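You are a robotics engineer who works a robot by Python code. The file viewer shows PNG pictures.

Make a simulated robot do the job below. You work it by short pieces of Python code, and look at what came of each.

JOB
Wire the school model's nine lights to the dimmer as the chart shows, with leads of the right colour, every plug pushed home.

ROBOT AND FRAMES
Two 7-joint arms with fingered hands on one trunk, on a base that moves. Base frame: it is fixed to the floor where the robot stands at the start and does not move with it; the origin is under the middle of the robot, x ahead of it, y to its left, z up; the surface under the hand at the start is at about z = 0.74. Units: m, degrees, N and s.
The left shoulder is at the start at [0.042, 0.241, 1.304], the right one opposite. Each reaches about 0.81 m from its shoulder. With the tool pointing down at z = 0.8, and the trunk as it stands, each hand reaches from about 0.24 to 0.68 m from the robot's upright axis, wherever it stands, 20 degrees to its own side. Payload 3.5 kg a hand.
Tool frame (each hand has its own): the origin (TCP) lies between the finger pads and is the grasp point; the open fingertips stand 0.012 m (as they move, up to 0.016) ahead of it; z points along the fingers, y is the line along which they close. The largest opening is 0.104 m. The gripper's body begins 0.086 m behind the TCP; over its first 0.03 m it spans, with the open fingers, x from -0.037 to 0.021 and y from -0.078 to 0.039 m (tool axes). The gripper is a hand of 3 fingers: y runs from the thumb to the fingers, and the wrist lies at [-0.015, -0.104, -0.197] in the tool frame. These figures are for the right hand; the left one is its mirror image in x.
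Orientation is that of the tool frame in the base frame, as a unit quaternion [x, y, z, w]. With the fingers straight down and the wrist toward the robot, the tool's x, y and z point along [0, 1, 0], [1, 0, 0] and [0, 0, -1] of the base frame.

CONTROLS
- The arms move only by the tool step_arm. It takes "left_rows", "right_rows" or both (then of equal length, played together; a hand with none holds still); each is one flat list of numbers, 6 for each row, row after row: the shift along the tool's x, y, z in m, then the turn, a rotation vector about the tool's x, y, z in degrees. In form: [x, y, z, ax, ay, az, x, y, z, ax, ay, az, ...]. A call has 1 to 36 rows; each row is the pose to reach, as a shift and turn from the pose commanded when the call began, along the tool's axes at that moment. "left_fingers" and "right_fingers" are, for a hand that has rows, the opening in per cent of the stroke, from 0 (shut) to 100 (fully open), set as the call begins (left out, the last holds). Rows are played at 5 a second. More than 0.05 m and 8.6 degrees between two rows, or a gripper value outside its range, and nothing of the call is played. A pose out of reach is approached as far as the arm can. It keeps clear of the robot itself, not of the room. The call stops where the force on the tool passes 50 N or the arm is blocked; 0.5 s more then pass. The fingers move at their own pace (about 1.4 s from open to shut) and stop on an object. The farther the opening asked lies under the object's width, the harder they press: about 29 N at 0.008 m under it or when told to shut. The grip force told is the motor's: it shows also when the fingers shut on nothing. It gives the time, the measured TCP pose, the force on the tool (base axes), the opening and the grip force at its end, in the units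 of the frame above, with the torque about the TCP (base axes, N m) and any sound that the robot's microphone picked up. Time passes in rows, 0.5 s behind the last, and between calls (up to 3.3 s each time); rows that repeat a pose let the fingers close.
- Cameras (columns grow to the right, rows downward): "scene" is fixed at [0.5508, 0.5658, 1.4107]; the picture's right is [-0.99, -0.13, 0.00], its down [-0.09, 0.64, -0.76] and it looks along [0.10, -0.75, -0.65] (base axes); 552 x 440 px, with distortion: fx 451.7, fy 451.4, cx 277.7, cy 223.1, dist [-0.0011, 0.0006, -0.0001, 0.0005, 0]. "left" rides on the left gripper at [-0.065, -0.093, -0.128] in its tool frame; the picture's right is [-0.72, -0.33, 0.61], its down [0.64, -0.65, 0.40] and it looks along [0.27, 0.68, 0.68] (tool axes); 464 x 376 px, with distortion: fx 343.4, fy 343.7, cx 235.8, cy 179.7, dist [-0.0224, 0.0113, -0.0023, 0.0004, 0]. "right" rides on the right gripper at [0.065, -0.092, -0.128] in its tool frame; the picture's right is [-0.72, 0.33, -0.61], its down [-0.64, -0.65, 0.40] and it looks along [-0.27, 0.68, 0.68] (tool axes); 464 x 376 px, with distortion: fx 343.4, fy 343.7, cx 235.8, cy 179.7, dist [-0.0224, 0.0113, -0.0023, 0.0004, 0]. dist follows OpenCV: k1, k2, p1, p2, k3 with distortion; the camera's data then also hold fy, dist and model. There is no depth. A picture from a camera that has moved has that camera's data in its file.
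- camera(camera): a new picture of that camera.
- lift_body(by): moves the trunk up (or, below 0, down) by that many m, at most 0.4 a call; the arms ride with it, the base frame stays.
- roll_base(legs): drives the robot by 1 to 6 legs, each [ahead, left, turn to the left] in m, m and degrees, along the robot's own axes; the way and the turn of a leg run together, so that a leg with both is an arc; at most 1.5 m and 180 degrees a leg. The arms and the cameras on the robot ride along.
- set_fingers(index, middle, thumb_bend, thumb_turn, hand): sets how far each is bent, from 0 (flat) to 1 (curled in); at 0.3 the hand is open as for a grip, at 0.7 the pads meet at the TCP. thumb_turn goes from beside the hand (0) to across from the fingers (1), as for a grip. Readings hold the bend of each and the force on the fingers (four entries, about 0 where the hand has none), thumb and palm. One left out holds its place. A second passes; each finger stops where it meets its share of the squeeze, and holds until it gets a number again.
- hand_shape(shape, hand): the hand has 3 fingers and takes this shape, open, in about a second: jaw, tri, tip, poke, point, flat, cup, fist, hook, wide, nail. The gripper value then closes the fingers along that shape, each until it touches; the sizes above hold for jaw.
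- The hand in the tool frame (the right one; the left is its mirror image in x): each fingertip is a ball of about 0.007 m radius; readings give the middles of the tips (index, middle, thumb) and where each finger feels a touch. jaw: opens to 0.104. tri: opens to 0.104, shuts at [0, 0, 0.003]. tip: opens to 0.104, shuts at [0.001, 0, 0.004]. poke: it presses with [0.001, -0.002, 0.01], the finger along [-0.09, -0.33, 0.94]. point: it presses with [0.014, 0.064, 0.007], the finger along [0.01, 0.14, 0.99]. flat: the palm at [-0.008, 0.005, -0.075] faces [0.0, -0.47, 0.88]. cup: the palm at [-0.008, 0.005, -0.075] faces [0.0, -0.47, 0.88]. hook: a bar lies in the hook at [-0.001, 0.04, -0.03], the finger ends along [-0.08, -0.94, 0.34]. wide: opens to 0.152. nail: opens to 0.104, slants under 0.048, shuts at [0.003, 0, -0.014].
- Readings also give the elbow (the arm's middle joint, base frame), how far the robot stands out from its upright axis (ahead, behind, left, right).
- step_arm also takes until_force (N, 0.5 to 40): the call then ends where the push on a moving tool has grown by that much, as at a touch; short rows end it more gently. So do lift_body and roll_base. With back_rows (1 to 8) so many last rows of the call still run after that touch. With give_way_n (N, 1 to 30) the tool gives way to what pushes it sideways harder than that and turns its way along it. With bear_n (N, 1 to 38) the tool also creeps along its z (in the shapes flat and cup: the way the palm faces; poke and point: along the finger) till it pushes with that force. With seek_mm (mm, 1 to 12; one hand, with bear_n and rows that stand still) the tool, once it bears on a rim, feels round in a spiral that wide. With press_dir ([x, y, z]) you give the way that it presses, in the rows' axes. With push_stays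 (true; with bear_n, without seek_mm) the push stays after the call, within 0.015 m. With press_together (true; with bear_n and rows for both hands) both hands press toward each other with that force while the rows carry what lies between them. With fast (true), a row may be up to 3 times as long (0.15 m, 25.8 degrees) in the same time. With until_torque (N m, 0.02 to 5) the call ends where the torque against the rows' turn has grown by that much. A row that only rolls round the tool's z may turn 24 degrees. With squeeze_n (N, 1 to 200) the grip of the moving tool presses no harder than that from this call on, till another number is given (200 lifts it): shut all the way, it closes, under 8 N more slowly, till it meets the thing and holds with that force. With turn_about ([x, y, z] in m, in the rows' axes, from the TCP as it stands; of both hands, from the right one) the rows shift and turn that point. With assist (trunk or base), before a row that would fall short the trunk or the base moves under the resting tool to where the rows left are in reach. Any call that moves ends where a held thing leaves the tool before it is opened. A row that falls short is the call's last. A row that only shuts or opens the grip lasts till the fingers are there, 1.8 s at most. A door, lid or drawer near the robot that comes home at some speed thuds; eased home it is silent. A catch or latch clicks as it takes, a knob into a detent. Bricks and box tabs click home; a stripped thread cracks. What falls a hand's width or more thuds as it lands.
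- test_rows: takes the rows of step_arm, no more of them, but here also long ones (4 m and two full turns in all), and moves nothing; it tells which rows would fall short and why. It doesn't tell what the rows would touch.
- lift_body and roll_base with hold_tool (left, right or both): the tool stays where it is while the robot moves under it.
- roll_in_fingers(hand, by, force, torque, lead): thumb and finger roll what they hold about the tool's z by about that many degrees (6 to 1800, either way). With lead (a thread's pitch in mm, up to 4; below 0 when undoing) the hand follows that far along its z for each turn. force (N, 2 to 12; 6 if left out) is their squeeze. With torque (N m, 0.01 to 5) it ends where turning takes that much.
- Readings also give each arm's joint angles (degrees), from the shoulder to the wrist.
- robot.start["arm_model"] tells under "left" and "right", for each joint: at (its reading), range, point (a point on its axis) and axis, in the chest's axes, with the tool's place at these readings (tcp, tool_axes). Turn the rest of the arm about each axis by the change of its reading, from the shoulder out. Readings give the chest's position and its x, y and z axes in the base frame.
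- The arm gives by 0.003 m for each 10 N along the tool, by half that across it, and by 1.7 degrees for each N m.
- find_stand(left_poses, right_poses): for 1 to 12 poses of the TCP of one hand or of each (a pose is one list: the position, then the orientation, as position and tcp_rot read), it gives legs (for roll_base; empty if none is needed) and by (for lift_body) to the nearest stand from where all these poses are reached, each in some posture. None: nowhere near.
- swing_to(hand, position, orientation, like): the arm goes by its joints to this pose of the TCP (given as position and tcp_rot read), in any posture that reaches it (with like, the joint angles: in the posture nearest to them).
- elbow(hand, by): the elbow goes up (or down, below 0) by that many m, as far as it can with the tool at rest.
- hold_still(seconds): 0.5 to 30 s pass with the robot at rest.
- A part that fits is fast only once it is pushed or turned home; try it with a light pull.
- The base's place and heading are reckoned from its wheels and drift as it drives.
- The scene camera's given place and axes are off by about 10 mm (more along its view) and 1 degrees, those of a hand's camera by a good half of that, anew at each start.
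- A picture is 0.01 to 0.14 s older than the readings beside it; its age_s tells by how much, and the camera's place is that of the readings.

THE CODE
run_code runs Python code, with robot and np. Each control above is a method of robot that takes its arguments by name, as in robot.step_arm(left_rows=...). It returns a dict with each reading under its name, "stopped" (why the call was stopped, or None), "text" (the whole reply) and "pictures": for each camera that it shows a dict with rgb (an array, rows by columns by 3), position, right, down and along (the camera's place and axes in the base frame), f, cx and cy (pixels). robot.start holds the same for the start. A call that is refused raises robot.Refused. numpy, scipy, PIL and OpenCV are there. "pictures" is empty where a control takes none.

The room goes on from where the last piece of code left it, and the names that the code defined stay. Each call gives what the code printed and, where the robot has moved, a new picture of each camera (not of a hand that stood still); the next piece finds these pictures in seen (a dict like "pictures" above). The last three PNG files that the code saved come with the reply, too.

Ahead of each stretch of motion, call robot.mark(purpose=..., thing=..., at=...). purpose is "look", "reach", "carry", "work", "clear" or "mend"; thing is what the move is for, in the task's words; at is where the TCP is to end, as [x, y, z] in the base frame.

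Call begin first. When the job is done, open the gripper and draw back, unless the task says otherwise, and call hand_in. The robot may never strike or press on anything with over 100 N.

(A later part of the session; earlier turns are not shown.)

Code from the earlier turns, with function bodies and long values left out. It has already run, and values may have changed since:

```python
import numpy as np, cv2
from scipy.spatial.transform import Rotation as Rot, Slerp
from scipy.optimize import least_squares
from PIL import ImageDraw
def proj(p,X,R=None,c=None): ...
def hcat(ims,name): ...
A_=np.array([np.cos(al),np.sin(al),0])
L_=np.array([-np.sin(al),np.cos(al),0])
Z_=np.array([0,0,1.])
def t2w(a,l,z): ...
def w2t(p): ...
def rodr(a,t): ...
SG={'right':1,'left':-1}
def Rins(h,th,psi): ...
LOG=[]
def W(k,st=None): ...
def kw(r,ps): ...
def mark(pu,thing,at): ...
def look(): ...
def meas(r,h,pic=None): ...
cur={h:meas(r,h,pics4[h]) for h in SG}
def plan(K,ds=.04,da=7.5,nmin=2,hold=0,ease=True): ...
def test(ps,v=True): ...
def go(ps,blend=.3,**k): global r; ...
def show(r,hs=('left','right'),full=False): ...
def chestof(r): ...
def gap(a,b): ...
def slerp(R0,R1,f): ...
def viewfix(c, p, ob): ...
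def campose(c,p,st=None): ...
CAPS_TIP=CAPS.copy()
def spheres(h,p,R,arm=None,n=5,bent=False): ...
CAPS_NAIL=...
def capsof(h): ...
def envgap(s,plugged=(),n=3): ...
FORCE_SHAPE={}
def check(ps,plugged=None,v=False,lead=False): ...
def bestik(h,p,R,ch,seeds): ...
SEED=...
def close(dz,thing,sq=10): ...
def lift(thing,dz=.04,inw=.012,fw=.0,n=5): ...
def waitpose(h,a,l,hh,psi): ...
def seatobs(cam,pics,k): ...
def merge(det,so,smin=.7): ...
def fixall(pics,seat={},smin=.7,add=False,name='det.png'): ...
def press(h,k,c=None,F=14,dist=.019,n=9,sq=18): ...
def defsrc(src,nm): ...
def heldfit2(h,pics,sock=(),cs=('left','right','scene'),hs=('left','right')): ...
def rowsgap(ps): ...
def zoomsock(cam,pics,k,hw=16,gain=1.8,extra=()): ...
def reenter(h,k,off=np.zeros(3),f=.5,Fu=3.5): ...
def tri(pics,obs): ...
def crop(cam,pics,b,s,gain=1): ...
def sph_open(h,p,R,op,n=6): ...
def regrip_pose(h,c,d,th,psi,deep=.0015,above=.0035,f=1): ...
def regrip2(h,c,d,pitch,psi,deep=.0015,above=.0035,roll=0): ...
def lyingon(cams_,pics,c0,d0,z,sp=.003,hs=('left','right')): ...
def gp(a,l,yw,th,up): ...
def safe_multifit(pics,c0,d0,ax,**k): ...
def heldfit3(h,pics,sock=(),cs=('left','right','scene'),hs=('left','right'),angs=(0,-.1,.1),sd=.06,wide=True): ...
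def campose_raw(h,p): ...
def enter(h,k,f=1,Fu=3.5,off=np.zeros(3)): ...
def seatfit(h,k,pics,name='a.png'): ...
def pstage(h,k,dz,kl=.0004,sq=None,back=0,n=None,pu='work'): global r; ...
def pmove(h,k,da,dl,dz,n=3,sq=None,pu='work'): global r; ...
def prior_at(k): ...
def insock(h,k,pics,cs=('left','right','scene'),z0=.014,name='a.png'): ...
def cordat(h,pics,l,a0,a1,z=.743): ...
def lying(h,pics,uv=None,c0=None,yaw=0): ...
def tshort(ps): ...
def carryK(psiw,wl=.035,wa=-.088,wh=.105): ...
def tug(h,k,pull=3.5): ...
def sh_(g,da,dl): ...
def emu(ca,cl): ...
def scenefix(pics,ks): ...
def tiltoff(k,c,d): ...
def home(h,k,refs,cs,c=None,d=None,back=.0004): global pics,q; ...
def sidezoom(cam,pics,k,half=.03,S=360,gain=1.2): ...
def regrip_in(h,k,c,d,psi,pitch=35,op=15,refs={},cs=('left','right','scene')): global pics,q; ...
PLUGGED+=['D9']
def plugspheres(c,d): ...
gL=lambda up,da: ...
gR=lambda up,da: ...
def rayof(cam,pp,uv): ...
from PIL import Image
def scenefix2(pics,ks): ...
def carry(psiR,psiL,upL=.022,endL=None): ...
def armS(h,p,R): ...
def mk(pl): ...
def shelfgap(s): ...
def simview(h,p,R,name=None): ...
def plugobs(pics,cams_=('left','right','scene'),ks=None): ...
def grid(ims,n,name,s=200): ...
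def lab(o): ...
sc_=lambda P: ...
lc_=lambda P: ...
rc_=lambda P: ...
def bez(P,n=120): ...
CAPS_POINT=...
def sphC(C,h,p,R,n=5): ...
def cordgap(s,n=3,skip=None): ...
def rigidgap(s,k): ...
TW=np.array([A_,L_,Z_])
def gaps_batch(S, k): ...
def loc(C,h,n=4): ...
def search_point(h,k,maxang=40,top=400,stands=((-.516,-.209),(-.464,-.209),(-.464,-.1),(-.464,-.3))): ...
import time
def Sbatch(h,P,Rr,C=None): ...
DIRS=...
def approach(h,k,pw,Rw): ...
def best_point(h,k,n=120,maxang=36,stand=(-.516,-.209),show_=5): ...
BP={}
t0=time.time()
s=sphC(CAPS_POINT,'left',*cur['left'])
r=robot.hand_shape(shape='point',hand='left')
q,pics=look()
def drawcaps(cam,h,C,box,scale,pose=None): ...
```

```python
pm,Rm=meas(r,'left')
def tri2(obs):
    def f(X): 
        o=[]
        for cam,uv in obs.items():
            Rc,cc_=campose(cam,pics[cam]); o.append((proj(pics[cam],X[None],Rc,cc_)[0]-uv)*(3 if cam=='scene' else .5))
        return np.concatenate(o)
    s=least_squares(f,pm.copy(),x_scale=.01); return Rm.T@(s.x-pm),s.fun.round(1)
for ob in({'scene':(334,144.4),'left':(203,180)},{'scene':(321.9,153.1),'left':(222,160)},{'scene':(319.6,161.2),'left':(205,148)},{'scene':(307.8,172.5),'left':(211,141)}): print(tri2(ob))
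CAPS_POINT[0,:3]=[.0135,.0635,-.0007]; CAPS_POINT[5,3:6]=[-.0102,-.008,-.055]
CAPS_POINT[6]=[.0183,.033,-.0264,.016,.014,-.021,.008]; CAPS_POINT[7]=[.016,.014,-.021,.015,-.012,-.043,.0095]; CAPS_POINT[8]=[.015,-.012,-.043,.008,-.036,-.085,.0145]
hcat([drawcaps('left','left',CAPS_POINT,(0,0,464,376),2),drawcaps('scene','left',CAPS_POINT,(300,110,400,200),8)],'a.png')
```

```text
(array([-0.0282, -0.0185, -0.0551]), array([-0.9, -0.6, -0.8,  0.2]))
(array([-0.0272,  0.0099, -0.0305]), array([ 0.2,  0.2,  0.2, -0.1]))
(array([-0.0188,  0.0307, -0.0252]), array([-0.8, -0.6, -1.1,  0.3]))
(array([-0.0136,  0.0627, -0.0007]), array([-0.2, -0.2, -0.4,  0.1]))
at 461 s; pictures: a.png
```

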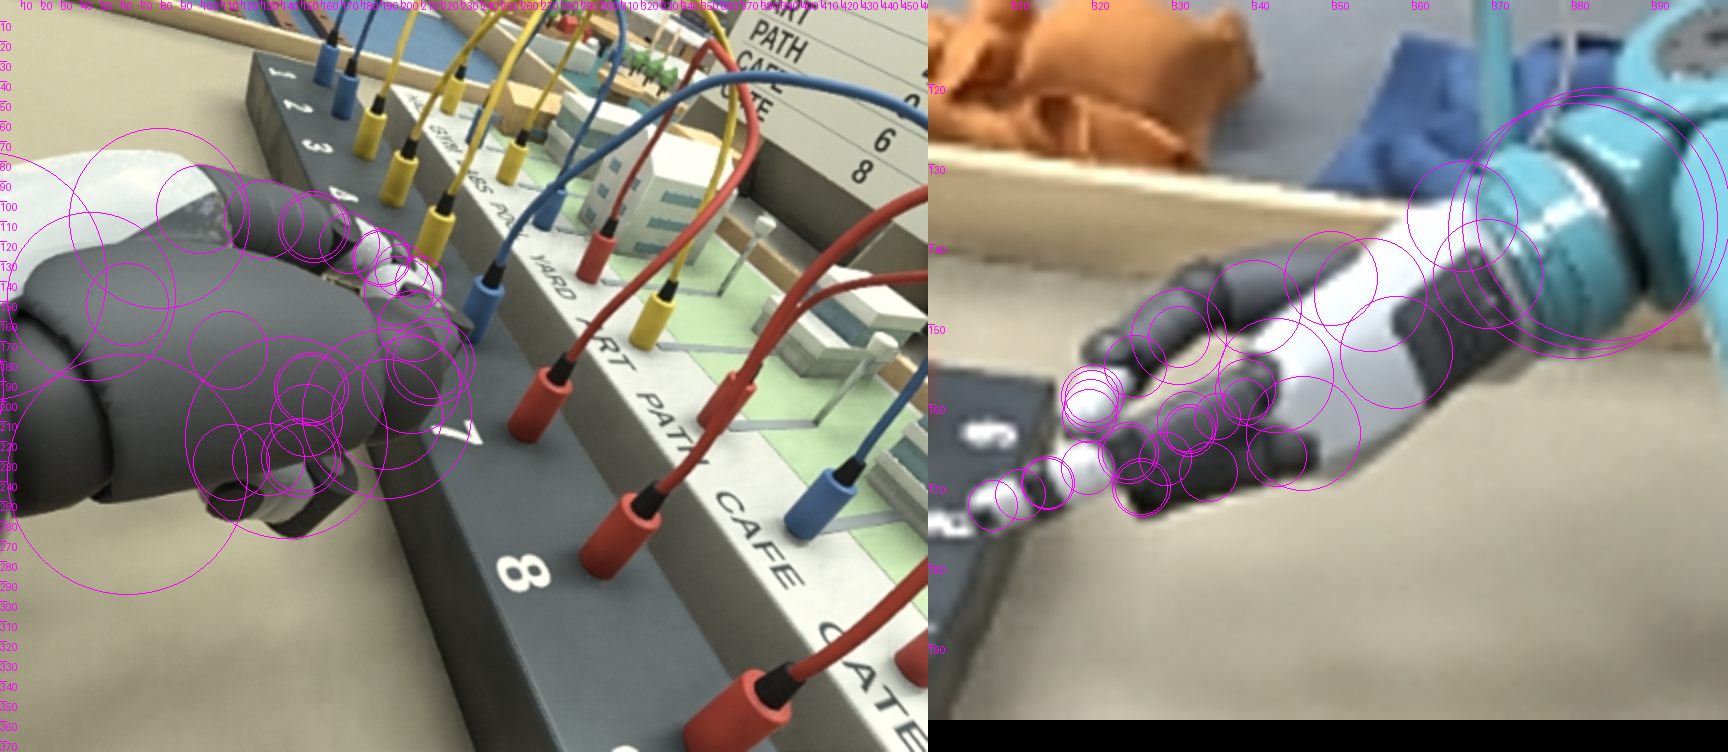

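```python
CAPS_POINT[6]=[.0183,.033,-.0264,.025,.010,-.030,.008]; CAPS_POINT[7]=[.025,.010,-.030,.025,-.0185,-.052,.0095]; CAPS_POINT[8]=[.025,-.0185,-.052,.012,-.038,-.09,.0145]
_capsof=capsof
def capsof(h): return CAPS_POINT.copy() if FORCE_SHAPE.get(h,r[h+'_shape'])=='point' else _capsof(h)
_spheres=spheres
def spheres(h,p,R,arm=None,n=5,bent=False): return _spheres(h,p,R,arm,n,bent and FORCE_SHAPE.get(h,r[h+'_shape'])!='point')
TIP=lambda h:np.array([.0135*SG[h],.0635,-.0007])
def hdir(az): return A_*np.cos(np.radians(az))+L_*np.sin(np.radians(az))
def presspose(h,k,R,az,up=0,out=0,top=None):
    top=W(k)+.0262*Z_ if top is None else top
    return top+(.0100+out)*hdir(az)+(.0062+up)*Z_-R@TIP(h),R
def report(h,ps,k):
    g=[gaps_batch(Sbatch(h,w2t(p)[None],(TW@R)[None]),k) for p,R in ps[h]]; print('   rigid',[round(float(x[0][0]),3) for x in g],'\n   own',[round(float(x[1][0]),3) for x in g],'\n   other',[round(float(x[2][0]),3) for x in g])
R0=cur['left'][1]
for pitch,psi in((62,0),(62,10),(62,20),(65,10)):
    R=Rins('left',np.radians(pitch),np.radians(psi)); F=TW@R@np.array([-.01,.14,.99]); az=np.degrees(np.arctan2(-F[1],-F[0]))
    for k in('D7','D4'):
        p,_=presspose('left',k,R,az); g=gaps_batch(Sbatch('left',w2t(p)[None],(TW@R)[None]),k); m,q_,pts=bestik('left',p,R,chestof(r),SEED['left'])
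        print(pitch,psi,k,'az',round(az),'tilt',round(np.degrees(np.arccos(-F[2]))),np.round(g,3).ravel(),'m',round(m),'gap to right',round(gap(spheres('left',p,R,pts),armS('right',*cur['right'])[0]),3))
```

```text
62 0 D7 az -164 tilt 30 [0.019 0.01  0.008] m 5 gap to right 0.059
62 0 D4 az -164 tilt 30 [0.019 0.009 0.005] m 14 gap to right 0.213
62 10 D7 az -174 tilt 30 [0.024 0.01  0.018] m 7 gap to right 0.082
62 10 D4 az -174 tilt 30 [0.024 0.009 0.015] m 18 gap to right 0.242
62 20 D7 az 176 tilt 30 [0.026 0.01  0.027] m 10 gap to right 0.098
62 20 D4 az 176 tilt 30 [0.026 0.01  0.024] m 25 gap to right 0.262
65 10 D7 az -172 tilt 27 [0.023 0.009 0.016] m 5 gap to right 0.079
65 10 D4 az -172 tilt 27 [0.023 0.009 0.013] m 17 gap to right 0.24
at 461 s; pictures: none, as the robot has not moved
```

```python
def Rpoint(tilt,yaw,roll=0):
    t=np.radians(tilt-8); f=hdir(yaw); z=np.sin(t)*f-np.cos(t)*Z_; y=np.cos(t)*f+np.sin(t)*Z_; R=np.array([np.cross(y,z),y,z]).T
    return rodr(f,np.radians(roll))@R
def azof(h,R): F=TW@R@np.array([.01*SG[h],.14,.99]); return np.degrees(np.arctan2(-F[1],-F[0])),np.degrees(np.arccos(-F[2]))
for tilt,yaw in((28,0),(28,-10),(28,10)):
    R=Rpoint(tilt,yaw); az,tl=azof('left',R)
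    for k in('D7','D4'):
        p,_=presspose('left',k,R,az); g=gaps_batch(Sbatch('left',w2t(p)[None],(TW@R)[None]),k); m,q_,pts=bestik('left',p,R,chestof(r),SEED['left'])
        print(tilt,yaw,k,'az',round(az),'tilt',round(tl),np.round(g,3).ravel(),'m',round(m),'gap to right',round(gap(spheres('left',p,R,pts),armS('right',*cur['right'])[0]),3))
RD=Rpoint(28,0); azD=azof('left',RD)[0]
def tipkeys(h,Rend,pts,R0=None):
    R0=cur[h][1] if R0 is None else R0
    return [(u,np.array(c)-slerp(R0,Rend,f)@TIP(h),slerp(R0,Rend,f)) for u,c,f in pts]
g=presspose('left','D7',RD,azD,up=.008,out=.003); print(w2t(cur['left'][0]+cur['left'][1]@TIP('left')))
K={'left':tipkeys('left',RD,[(.55,t2w(-.045,-.11,.842),.62)])+[(1,*g)]}
ps=plan(K,ds=.03,da=8); check(ps); report('left',ps,'D7'); test(ps)
```

```text
28 0 D7 az 179 tilt 28 [0.026 0.01  0.048] m 30 gap to right 0.217
28 0 D4 az 179 tilt 28 [0.026 0.01  0.048] m 26 gap to right 0.37
28 -10 D7 az 169 tilt 28 [0.026 0.01  0.043] m 29 gap to right 0.251
28 -10 D4 az 169 tilt 28 [0.026 0.01  0.043] m 30 gap to right 0.406
28 10 D7 az -171 tilt 28 [0.026 0.01  0.046] m 33 gap to right 0.182
28 10 D4 az -171 tilt 28 [0.026 0.01  0.046] m 25 gap to right 0.334
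[-0.0557 -0.1046  0.8308]
18 rows; hand gap 0.112 joint margin 14.4
    left env [((0.003, 17), 'D7'), ((0.034, 17), 'box0'), ((0.046, 17), 'D6')] arch [((0.004, 17), 'YARD'), ((0.048, 17), 'CAFE')]
   rigid [0.049, 0.051, 0.054, 0.056, 0.057, 0.059, 0.059, 0.059, 0.058, 0.056, 0.054, 0.051, 0.048, 0.045, 0.042, 0.039, 0.036, 0.034] 
   own [0.065, 0.066, 0.067, 0.067, 0.067, 0.066, 0.064, 0.061, 0.057, 0.054, 0.05, 0.045, 0.04, 0.034, 0.028, 0.023, 0.019, 0.015] 
   other [0.065, 0.065, 0.065, 0.065, 0.065, 0.064, 0.063, 0.063, 0.062, 0.062, 0.06, 0.058, 0.056, 0.054, 0.052, 0.05, 0.049, 0.048]
18 rows: every row is in reach
at 461 s; pictures: scene
```

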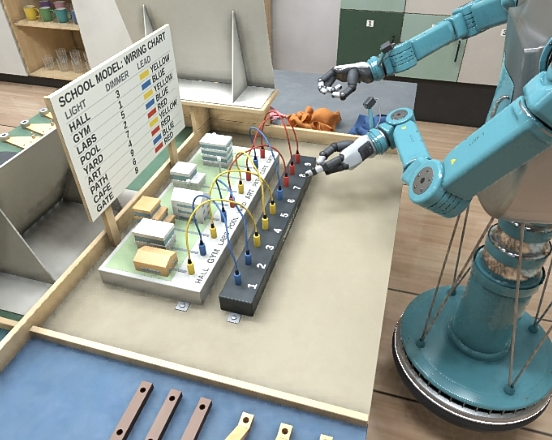

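```python
g=presspose('left','D7',RD,azD,up=.007,out=.004)
K={'left':tipkeys('left',RD,[(.55,t2w(-.045,-.11,.842),.62)])+[(1,*g)]}
ps=plan(K,ds=.03,da=8)
mark('reach','plug in dimmer 7, to press it fully home',g[0]); go(ps); show(r,('left',),True)
q,pics=look()
Image.fromarray(pics['left']['rgb']).resize((464*2,376*2),Image.BICUBIC).save('b.png')
```

```text
t 464.7 stopped None []
  left tcp [-0.0726 -0.0978  0.7968] cur [-0.0732 -0.0981  0.7963] F [0.7, -0.1, -0.1] T [0.0, -0.03, -0.02] w 0.0958 g 0.1 ff [0.0, 0.0, 0.0, 0.1, 0.0, 0.0]
      tips [-0.0136, 0.0635, 0.0001] [-0.0179, 0.0311, -0.0265] touch None
      q [49.1, 34.8, -78.4, 115.8, -10.7, -79.1, 82.4] elbow [-0.324  0.182  0.965]
at 465 s; pictures: scene, left, b.png
```

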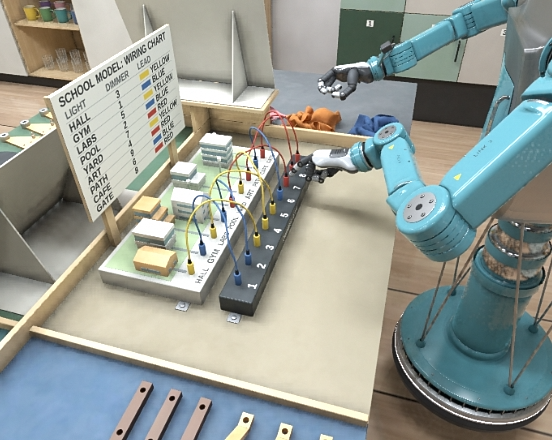

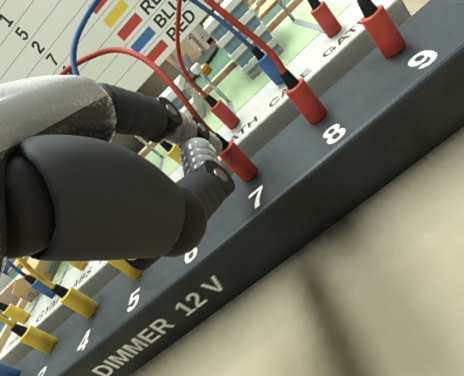

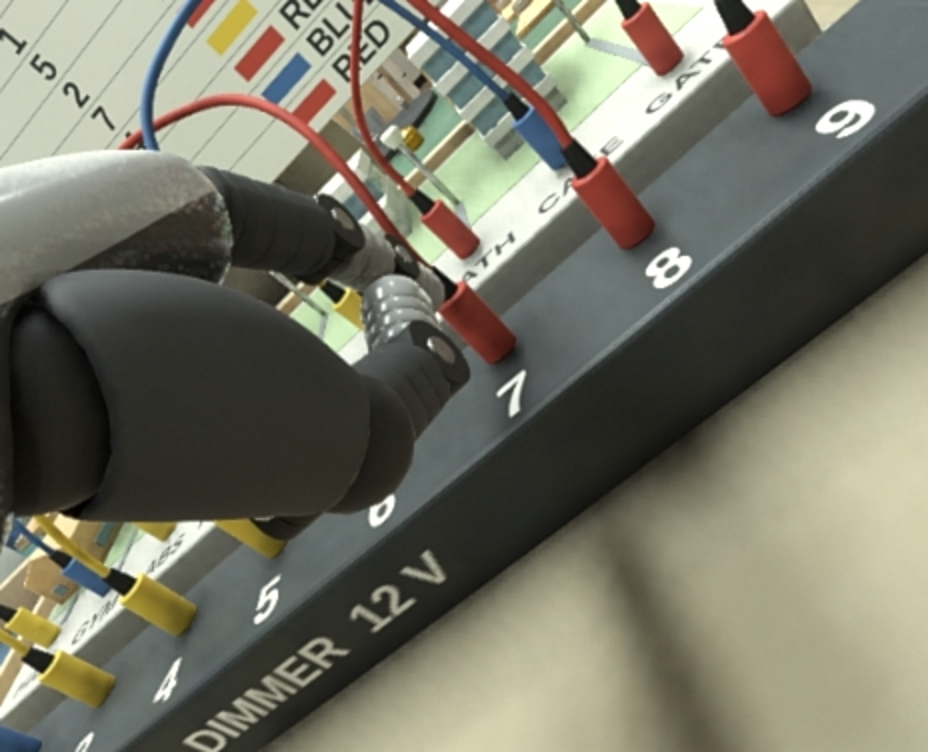

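```python
def heights(pics,cam,refs,ks=None,v=True):
    O=plugobs(pics,(cam,),ks); 
    ob={o['k']:proj(pics[cam],(o['c']+.0131*o['d'])[None],*campose(cam,pics[cam]))[0] for o in O if o['k'] in refs and o['sc']>40}
    fx=viewfix(cam,pics[cam],ob); O=plugobs(pics,(cam,),ks); print(cam,'fix',(fx[:3]*1e3).round(1),np.degrees(fx[3:]).round(2),list(ob))
    for o in O:
        b=o['c']+.0131*o['d']-W(o['k']); o['up']=(b@o['e2'])/o['e2'][2]; o['cup']=((o['c']-W(o['k'])-.0131*Z_)@o['e2'])/o['e2'][2]
        if v: print('  ',o['k'],'sc',round(o['sc']),'L',round(o['L'],2),'elev',round(np.degrees(np.arcsin(-o['v'][2]))),'lat',round(b@o['e1']*1e3,1),'base up',round(o['up']*1e3,1),'centre up',round(o['cup']*1e3,1),'d',np.round([o['d']@A_,o['d']@L_],3))
    return O
def tipworld(h,pics):
    # fingertip centre as the (corrected) hand picture implies
    p,R=meas(r,h,pics[h]); Rc,cc_=campose(h,pics[h]); e=pics[h].get('fix',np.zeros(6)); cc0=cc_-e[:3]
    t=p+R@np.array(r[h+'_fingertips'][0]); return cc_+Rot.from_rotvec(e[3:]).apply(t-cc0),t
O=heights(pics,'left',['D8','D9','GATE','D3'])
grid([lab(o) for o in O],5,'a.png',300)
tw,t0_=tipworld('left',pics); print('tip',w2t(tw),w2t(t0_),'cur tip',w2t(cur['left'][0]+cur['left'][1]@TIP('left')),w2t(W('D7')))
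```

```text
left fix [-1.  -0.4 -0.9] [0.01 0.09 0.01] ['GATE', 'D3', 'D8', 'D9']
   HALL sc 6 L 0.49 elev 10 lat 0.6 base up 0.2 centre up 0.1 d [0.005 0.001]
   GYM sc 0 L 0.45 elev 11 lat 0.0 base up -0.0 centre up -0.0 d [0. 0.]
   LABS sc 0 L 0.41 elev 12 lat 0.0 base up -0.0 centre up -0.0 d [0. 0.]
   POOL sc 0 L 0.38 elev 13 lat 0.0 base up -0.0 centre up -0.0 d [0. 0.]
   YARD sc 0 L 0.35 elev 14 lat 0.0 base up -0.0 centre up -0.0 d [0. 0.]
   ART sc 9 L 0.32 elev 15 lat -1.8 base up 0.6 centre up 0.5 d [0.015 0.003]
   PATH sc 54 L 0.31 elev 16 lat 0.1 base up 0.5 centre up 0.5 d [-0.004 -0.005]
   CAFE sc 41 L 0.31 elev 16 lat 0.1 base up 1.8 centre up 1.8 d [ 0.    -0.026]
   GATE sc 46 L 0.31 elev 16 lat 0.1 base up 0.1 centre up 0.0 d [ 0.01  -0.002]
   D3 sc 56 L 0.35 elev 14 lat 0.0 base up 0.0 centre up -0.1 d [0.003 0.036]
   D4 sc 14 L 0.31 elev 16 lat 0.1 base up 0.8 centre up 0.7 d [-0.008  0.046]
   D5 sc 0 L 0.27 elev 18 lat 0.0 base up -0.0 centre up -0.0 d [0. 0.]
   D6 sc 0 L 0.24 elev 21 lat 0.0 base up -0.0 centre up -0.0 d [0. 0.]
   D7 sc 30 L 0.22 elev 23 lat 0.1 base up 0.5 centre up 0.5 d [-0.029  0.059]
   D8 sc 60 L 0.21 elev 23 lat 0.0 base up -0.4 centre up -0.2 d [-0.041  0.039]
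   D9 sc 54 L 0.22 elev 22 lat -0.1 base up 0.3 centre up 0.5 d [-0.036  0.005]
tip [-0.0141 -0.112   0.8168] [-0.013  -0.1116  0.818 ] cur tip [-0.0137 -0.1116  0.8186] [-0.    -0.112  0.779]
at 465 s; pictures: a.png
```

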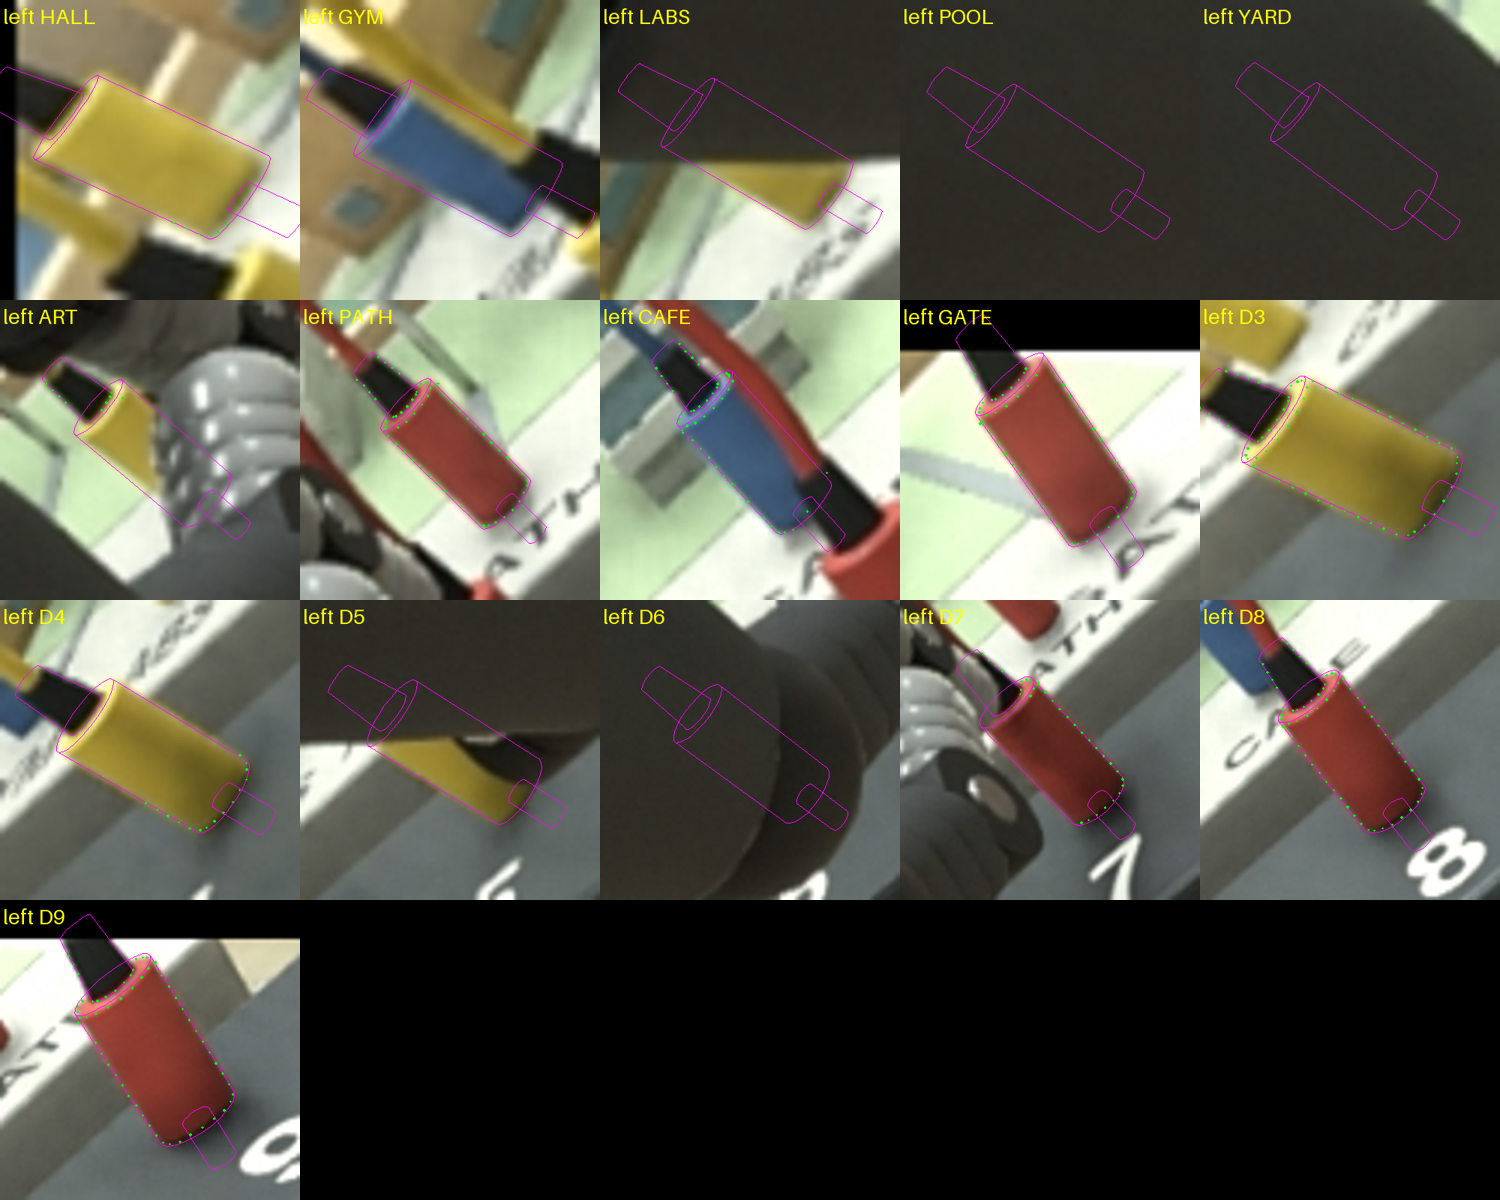

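```python
def topof(o): return o['c']-.0131*o['d']
def fshow(h,top):
    Fv=np.array(r[h+'_ft_force']); p,R=meas(r,h); tp=np.array(r[h+'_fingertips'][0]); tc=r[h+'_touch'][0] if r.get(h+'_touch') else None
    nrm=None if tc is None else (TW@R@(np.array(tc)-tp)); 
    print('  ',r['stopped'],[l for l in r['text'].split('\n') if 'heard' in l],'F',(TW@Fv).round(1),'ff',r[h+'_finger forces'],'tip in tool',tp,'ball-top',(TW@(p+R@tp-top)*1e3).round(1),'touch dir',None if nrm is None else (nrm/np.linalg.norm(nrm)).round(2),r.get(h+'_touch'))
def touchdown(h,k,top,az,depth=.003,inward=.2):
    p,R=cur[h]; tw,_=tipworld(h,pics); e=hdir(az); ball=top+.0101*e+.0062*Z_; dv=ball-tw; print('to contact',(TW@dv*1e3).round(1))
    dn=-Z_-inward*e; rows=[(p+dv*u+(1-u)*u*.004*Z_,R) for u in(.45,.8)]+[(p+dv+dn*depth*u,R) for u in(0,.5,1)]
    mark('work',f'press the plug in {k} fully home',rows[-1][0]); go({h:rows},blend=0); fshow(h,top)
def pushon(h,k,top,az,dz,inward=.2,n=None,side=0):
    p,R=cur[h]; e=hdir(az); n=n or max(2,int(round(dz/.002))); rows=[(p+(-Z_*dz-inward*dz*e+side*np.cross(Z_,e))*(i+1)/n,R) for i in range(n)]
    mark('work',f'press the plug in {k} fully home',rows[-1][0]); global r
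    r=robot.step_arm(**kw(None,{h:rows})); LOG.append(r); cur[h]=rows[-1] if not r['stopped'] else meas(r,h); fshow(h,top)
o7=[o for o in O if o['k']=='D7'][0]; top=topof(o7); print(w2t(top))
touchdown('left','D7',top,azD)
q,pics=look(); O=heights(pics,'left',['D8','D9','GATE','D3'],ks=['D8','D9','GATE','D3','D7'])
hcat([crop('left',pics,(170,100,290,220),6),crop('scene',pics,(270,150,330,210),12)],'a.png')
```

```text
[ 0.0008 -0.1136  0.8057]
to contact [ 4.8 -1.4 -4.9]
   None [] F [-2.3 -0.   0.8] ff [2.2, 0.1, 0.0, 0.0, 0.1, 0.0] tip in tool [-0.0136  0.0635  0.0001] ball-top [-9.1 -0.6  5.3] touch dir [ 0.79  0.02 -0.62] [[-0.0135, 0.0664, 0.0048], None, None]
left fix [-0.4 -1.1  0.1] [ 0.03 -0.   -0.12] ['D8', 'D9', 'D3']
   D8 sc 60 L 0.21 elev 22 lat 0.1 base up -0.3 centre up -0.1 d [-0.035  0.039]
   D9 sc 41 L 0.22 elev 21 lat -0.1 base up 0.2 centre up 0.4 d [-0.037  0.008]
   GATE sc 36 L 0.31 elev 15 lat 0.1 base up 0.1 centre up 0.1 d [0.011 0.009]
   D3 sc 50 L 0.35 elev 13 lat -0.0 base up -0.0 centre up -0.1 d [-0.005  0.027]
   D7 sc 19 L 0.21 elev 21 lat 0.0 base up 0.7 centre up 0.9 d [-0.049  0.047]
at 466 s; pictures: scene, left, a.png
```

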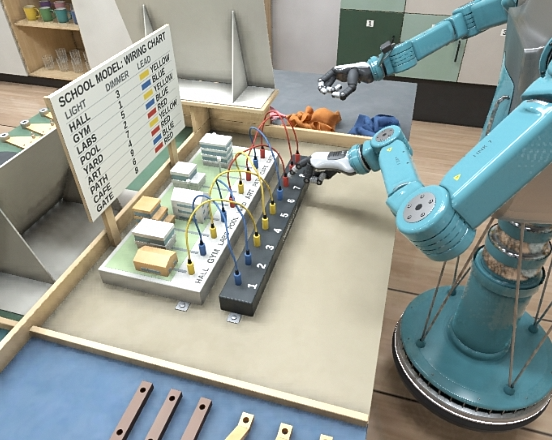

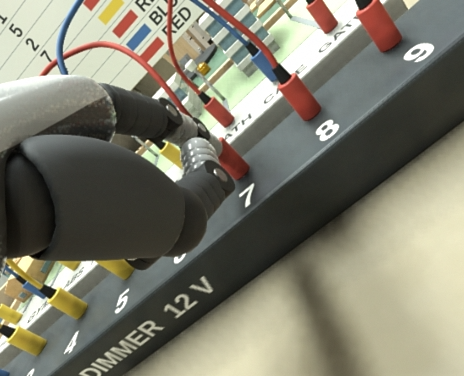

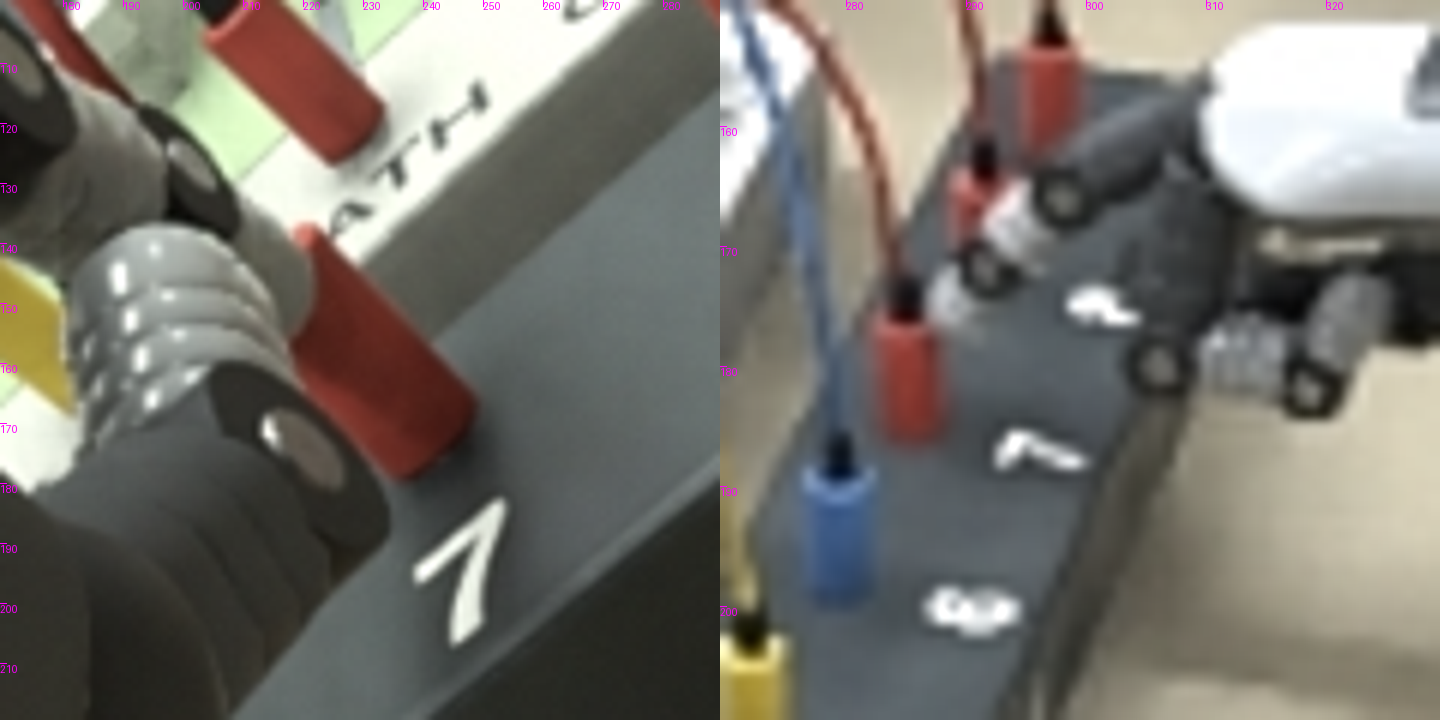

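```python
p,R=cur['left']; e=hdir(azD)
rows=[(p+u*Z_-i*e,R) for u,i in((.0033,.0004),(.0035,.0016),(.0015,.0018),(-.0012,.002))]
mark('work','press the plug in D7 fully home',rows[-1][0]); go({'left':rows},blend=0); fshow('left',top)
```

```text
None [] F [-3.3  1.   4. ] ff [3.5, 0.0, 0.0, 0.0, 0.1, 0.1] tip in tool [-0.0136  0.0635  0.0001] ball-top [-7.1 -0.5  4.7] touch dir [ 0.87  0.1  -0.48] [[-0.0129, 0.068, 0.0053], None, None]
at 467 s; pictures: scene
```

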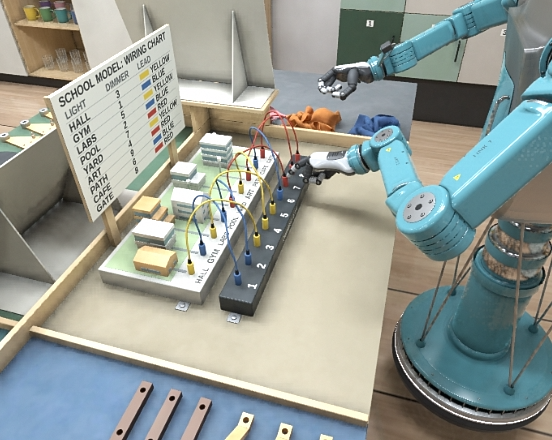

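```python
pushon('left','D7',top,azD,.0035,inward=-.1)
q,pics=look(); O=heights(pics,'left',['D8','D9','GATE','D3'],ks=['D8','D9','GATE','D3','D7'])
hcat([crop('left',pics,(170,100,290,220),6),crop('scene',pics,(270,150,330,210),12)],'a.png')
```

```text
None [] F [-1.4  0.8  3.3] ff [4.8, 0.0, 0.1, 0.1, 0.1, 0.0] tip in tool [-0.0141  0.0634 -0.0005] ball-top [-9.  -1.2  4. ] touch dir [ 0.91  0.09 -0.42] [[-0.0135, 0.0682, 0.0044], None, None]
left fix [-0.4 -0.9 -0.6] [-0.1   0.04 -0.04] ['D8', 'D9', 'D3']
   D8 sc 60 L 0.21 elev 21 lat 0.1 base up -0.4 centre up -0.2 d [-0.044  0.038]
   D9 sc 41 L 0.21 elev 20 lat -0.1 base up 0.3 centre up 0.4 d [-0.038  0.005]
   GATE sc 37 L 0.3 elev 14 lat 0.1 base up 0.3 centre up 0.2 d [0.028 0.005]
   D3 sc 44 L 0.34 elev 12 lat 0.0 base up 0.1 centre up -0.0 d [0.011 0.044]
   D7 sc 18 L 0.21 elev 20 lat 0.2 base up 1.0 centre up 1.0 d [-0.048  0.084]
at 468 s; pictures: scene, a.png
```

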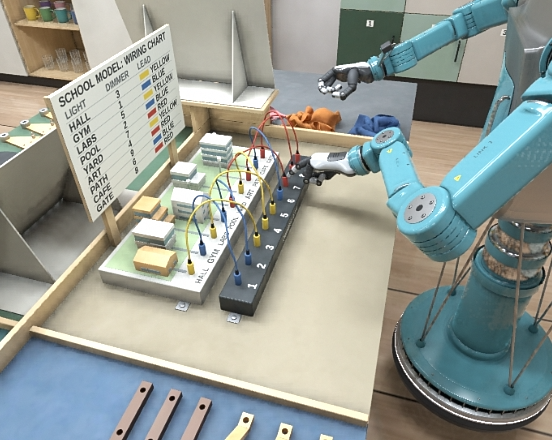

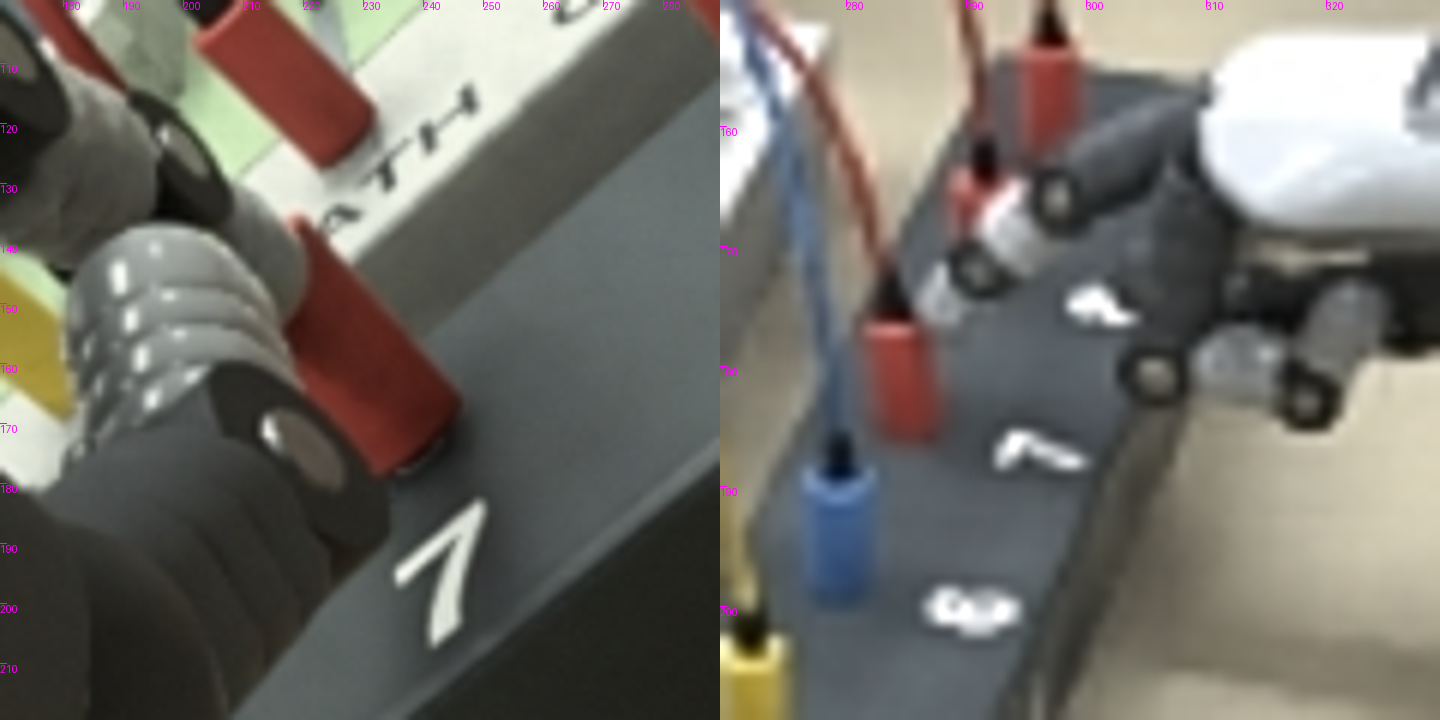

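```python
p,R=cur['left']; e=hdir(azD)
rows=[(p+u*Z_+i*e,R) for u,i in((.005,.003),(.012,.011),(.02,.024),(.026,.036))]
mark('clear','finger off the plug in dimmer 7',rows[-1][0]); go({'left':rows}); show(r,('left',))
q,pics=look(); O=heights(pics,'left',['D8','D9','GATE','D3'],ks=['D8','D9','GATE','D3','D7','D4','PATH','CAFE'])
hcat([crop('left',pics,(150,80,290,220),5),crop('scene',pics,(270,150,330,210),12)],'a.png')
```

```text
t 469.3 stopped None []
  left tcp [-0.1017 -0.0992  0.8082] cur [-0.102  -0.0989  0.8092] F [-0.6, -0.6, -0.4] T [0.0, -0.01, 0.0] w 0.0 g 0.0 ff [0.0, 0.0, 0.0, 0.1, 0.1, 0.1]
      tips [-0.0136, 0.0617, 0.0002] [-0.0179, 0.0311, -0.0265] touch None
left fix [-0.7 -0.6 -0.2] [ 0.07  0.03 -0.1 ] ['D8', 'D9', 'GATE']
   D8 sc 60 L 0.24 elev 23 lat 0.1 base up -0.4 centre up -0.2 d [-0.037  0.039]
   D9 sc 58 L 0.25 elev 22 lat -0.1 base up 0.3 centre up 0.5 d [-0.027  0.006]
   GATE sc 54 L 0.34 elev 16 lat -0.0 base up 0.0 centre up 0.0 d [0.009 0.   ]
   D3 sc 27 L 0.37 elev 15 lat -0.1 base up 0.0 centre up -0.1 d [0.009 0.031]
   D7 sc 46 L 0.25 elev 23 lat 0.1 base up 0.5 centre up 0.8 d [-0.047  0.017]
   D4 sc 9 L 0.33 elev 17 lat 0.1 base up 0.8 centre up 0.8 d [-0.009  0.015]
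   PATH sc 55 L 0.34 elev 16 lat 0.1 base up 0.6 centre up 0.6 d [ 0.004 -0.001]
   CAFE sc 37 L 0.34 elev 17 lat 0.1 base up 1.9 centre up 1.8 d [ 0.008 -0.027]
at 469 s; pictures: scene, left, a.png
```

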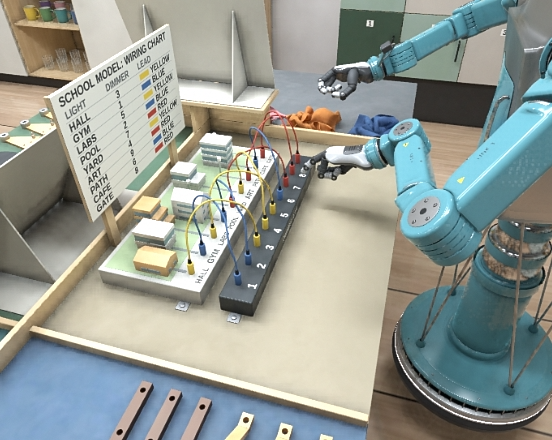

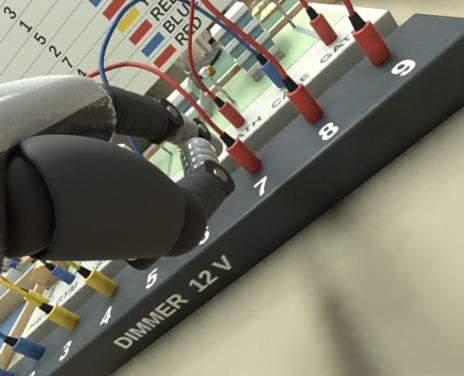

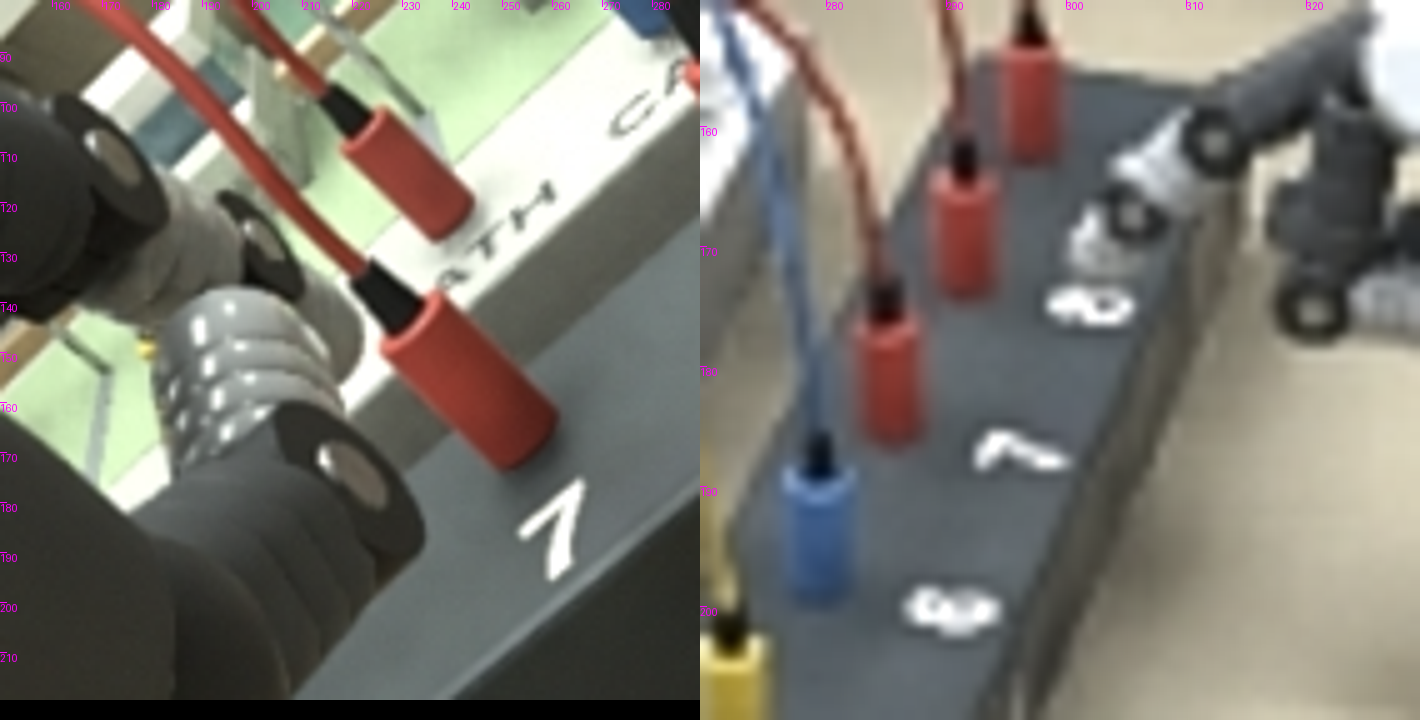

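```python
def opencaps(C,op):
    C=C.copy(); w=op*.00104; di=(w+.0168)/2-.0005-.011; dt=-(w+.0168)/2-.0005+.0125
    C[0,1]+=di; C[0,4]+=di*.85; C[1,1]+=di*.85; C[1,4]+=di*.5; C[2,1]+=di*.5; C[6,1]+=dt; C[6,4]+=dt*.85; C[7,1]+=dt*.85; C[7,4]+=dt*.4; C[8,1]+=dt*.4; return C
CN=opencaps(CAPS_NAIL,16); CTp=opencaps(CAPS_TIP,16)
PT={'nail':np.array([.003,-.001,-.0143]),'tip':np.array([0,-.0005,.004])}
def pinchpose(h,k,yawy,pitch,shape='nail',hgt=.020):
    y=hdir(yawy); f=np.cross(y,Z_)*-1   # horizontal, normal to y
    z=np.cos(np.radians(pitch))*f-np.sin(np.radians(pitch))*Z_; R=np.array([np.cross(y,z),y,z]).T
    t=PT[shape]*[SG[h],1,1]; return W(k)+hgt*Z_-R@t,R
def scanpinch(h,k,shape='nail',stand=(-.516,-.209),n=5):
    G=[(yw,pt) for yw in range(-180,180,5) for pt in range(15,170,5)]; PP=[pinchpose(h,k,*g_,shape) for g_ in G]
    P=np.array([w2t(p) for p,R in PP]); Rr=np.array([TW@R for p,R in PP]); S=Sbatch(h,P,Rr,CN if shape=='nail' else CTp)
    rig,own,oth=gaps_batch(S,k); sc=np.minimum(own,oth)-(rig<.003)*1; ch=(t2w(*stand,1.165),chestof(r)[1]); out=[]
    wr=P+Rr@np.array([-.015*SG[h],-.104,-.197]); okr=np.linalg.norm(wr-[stand[0]+.04,stand[1]-.24*SG[h],1.17],axis=1)<.6; tried=0
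    for i in np.argsort(-(sc-(~okr)*2)):
        tried+=1
        if tried>70 or len(out)>=n: break
        if any(abs(G[i][0]-o[0][0])<=5 and abs(G[i][1]-o[0][1])<=5 for o in out): continue
        m=bestik(h,*PP[i],ch,SEED[h][:2])[0]
        if m>8: out.append((G[i],PP[i])); print(' ',h,k,shape,G[i],'rig/own/oth',np.round([rig[i],own[i],oth[i]],3),cordgap(np.c_[S[i][:,:3]@TW+t2w(0,0,0),S[i][:,3]],2),'wrist',wr[i].round(2),'m',round(m))
    return out
t0=time.time(); SP={}
for k in('CAFE','PATH','YARD'):
    for h in('right','left'):
        for sh in('nail','tip'): SP[h,k,sh]=scanpinch(h,k,sh,n=3)
    print(round(time.time()-t0))
```

```text
right CAFE nail (-45, 55) rig/own/oth [ 0.004  0.01  -0.006] [(-0.006, 'GATE'), (0.009, 'PATH')] wrist [-0.06 -0.18  0.94] m 9
  right CAFE nail (10, 50) rig/own/oth [ 0.012  0.014 -0.006] [(-0.006, 'GATE'), (0.003, 'PATH')] wrist [ 0.02 -0.31  0.93] m 17
  right CAFE nail (10, 65) rig/own/oth [ 0.013  0.013 -0.008] [(-0.007, 'GATE'), (-0.007, 'PATH')] wrist [ 0.01 -0.28  0.96] m 19
  right CAFE tip (-10, 25) rig/own/oth [0.003 0.012 0.004] [(0.005, 'GATE'), (0.012, 'CAFE')] wrist [-0.04 -0.34  0.87] m 33
  right CAFE tip (-5, 35) rig/own/oth [0.005 0.012 0.003] [(0.003, 'GATE'), (0.012, 'CAFE')] wrist [-0.02 -0.33  0.9 ] m 32
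  right CAFE tip (10, 40) rig/own/oth [0.006 0.012 0.003] [(0.003, 'GATE'), (0.012, 'CAFE')] wrist [ 0.02 -0.35  0.92] m 9
  left CAFE nail (-30, 80) rig/own/oth [ 0.014 -0.007 -0.006] [(-0.006, 'CAFE'), (-0.006, 'PATH')] wrist [ 0.   -0.13  0.98] m 29
  left CAFE nail (-60, 60) rig/own/oth [ 0.005 -0.006 -0.007] [(-0.007, 'GATE'), (-0.005, 'CAFE')] wrist [-0.02 -0.12  0.97] m 35
  left CAFE nail (-55, 70) rig/own/oth [ 0.013 -0.007 -0.003] [(-0.007, 'CAFE'), (-0.003, 'PATH')] wrist [ 0.   -0.11  0.98] m 32
  left CAFE tip (80, 125) rig/own/oth [ 0.012  0.012 -0.001] [(-0.001, 'GATE'), (-0.001, 'PATH')] wrist [-0.05 -0.25  0.96] m 8
  left CAFE tip (15, 115) rig/own/oth [ 0.012 -0.003 -0.003] [(-0.003, 'CAFE'), (-0.002, 'PATH')] wrist [-0.03 -0.1   0.97] m 40
  left CAFE tip (-80, 60) rig/own/oth [ 0.012 -0.003  0.   ] [(-0.003, 'CAFE'), (0.0, 'GATE')] wrist [-0.01 -0.08  0.98] m 14
5
  right PATH nail (-15, 50) rig/own/oth [ 0.007 -0.009 -0.014] [(-0.014, 'GATE'), (-0.011, 'CAFE')] wrist [-0.04 -0.21  0.93] m 13
  right PATH tip (75, 155) rig/own/oth [ 0.007  0.012 -0.002] [(-0.002, 'YARD'), (0.009, 'CAFE')] wrist [-0.1  -0.17  0.9 ] m 14
  right PATH tip (80, 145) rig/own/oth [ 0.012  0.012 -0.004] [(-0.004, 'YARD'), (0.001, 'GATE')] wrist [-0.07 -0.19  0.93] m 18
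  right PATH tip (65, 125) rig/own/oth [ 0.006  0.003 -0.007] [(-0.007, 'YARD'), (-0.002, 'GATE')] wrist [-0.04 -0.16  0.97] m 9
  left PATH nail (-50, 50) rig/own/oth [ 0.004 -0.003 -0.004] [(-0.004, 'CAFE'), (-0.003, 'PATH')] wrist [-0.05 -0.1   0.95] m 41
  left PATH nail (10, 120) rig/own/oth [ 0.013  0.014 -0.005] [(-0.005, 'CAFE'), (-0.004, 'YARD')] wrist [-0.02 -0.02  0.95] m 48
  left PATH nail (-95, 50) rig/own/oth [ 0.005 -0.003 -0.005] [(-0.005, 'YARD'), (-0.004, 'ART')] wrist [ 0.   -0.    0.95] m 46
  left PATH tip (-35, 95) rig/own/oth [0.012 0.005 0.002] [(0.002, 'YARD'), (0.003, 'CAFE')] wrist [ 0.03 -0.03  1.  ] m 38
  left PATH tip (-50, 95) rig/own/oth [0.012 0.005 0.001] [(0.001, 'ART'), (0.001, 'YARD')] wrist [ 0.06 -0.01  1.  ] m 26
  left PATH tip (-15, 100) rig/own/oth [0.012 0.007 0.   ] [(0.0, 'YARD'), (0.001, 'CAFE')] wrist [ 0.01 -0.04  0.99] m 40
14
  left YARD nail (65, 110) rig/own/oth [0.005 0.003 0.003] [(0.003, 'CAFE'), (0.003, 'YARD')] wrist [-0.02 -0.06  0.96] m 36
  left YARD nail (55, 115) rig/own/oth [0.007 0.005 0.001] [(0.001, 'LABS'), (0.002, 'CAFE')] wrist [-0.04 -0.03  0.96] m 45
  left YARD nail (-95, 45) rig/own/oth [ 0.006  0.    -0.002] [(-0.002, 'LABS'), (-0.0, 'ART')] wrist [-0.01  0.11  0.94] m 54
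  left YARD tip (80, 115) rig/own/oth [0.012 0.007 0.003] [(0.003, 'ART'), (0.006, 'CAFE')] wrist [-0.02 -0.08  0.97] m 25
  left YARD tip (70, 115) rig/own/oth [0.012 0.011 0.001] [(0.001, 'ART'), (0.005, 'LABS')] wrist [-0.03 -0.06  0.97] m 31
  left YARD tip (85, 125) rig/own/oth [ 0.012  0.012 -0.001] [(-0.001, 'LABS'), (0.002, 'CAFE')] wrist [-0.04 -0.09  0.96] m 27
28
at 469 s; pictures: none, as the robot has not moved
```

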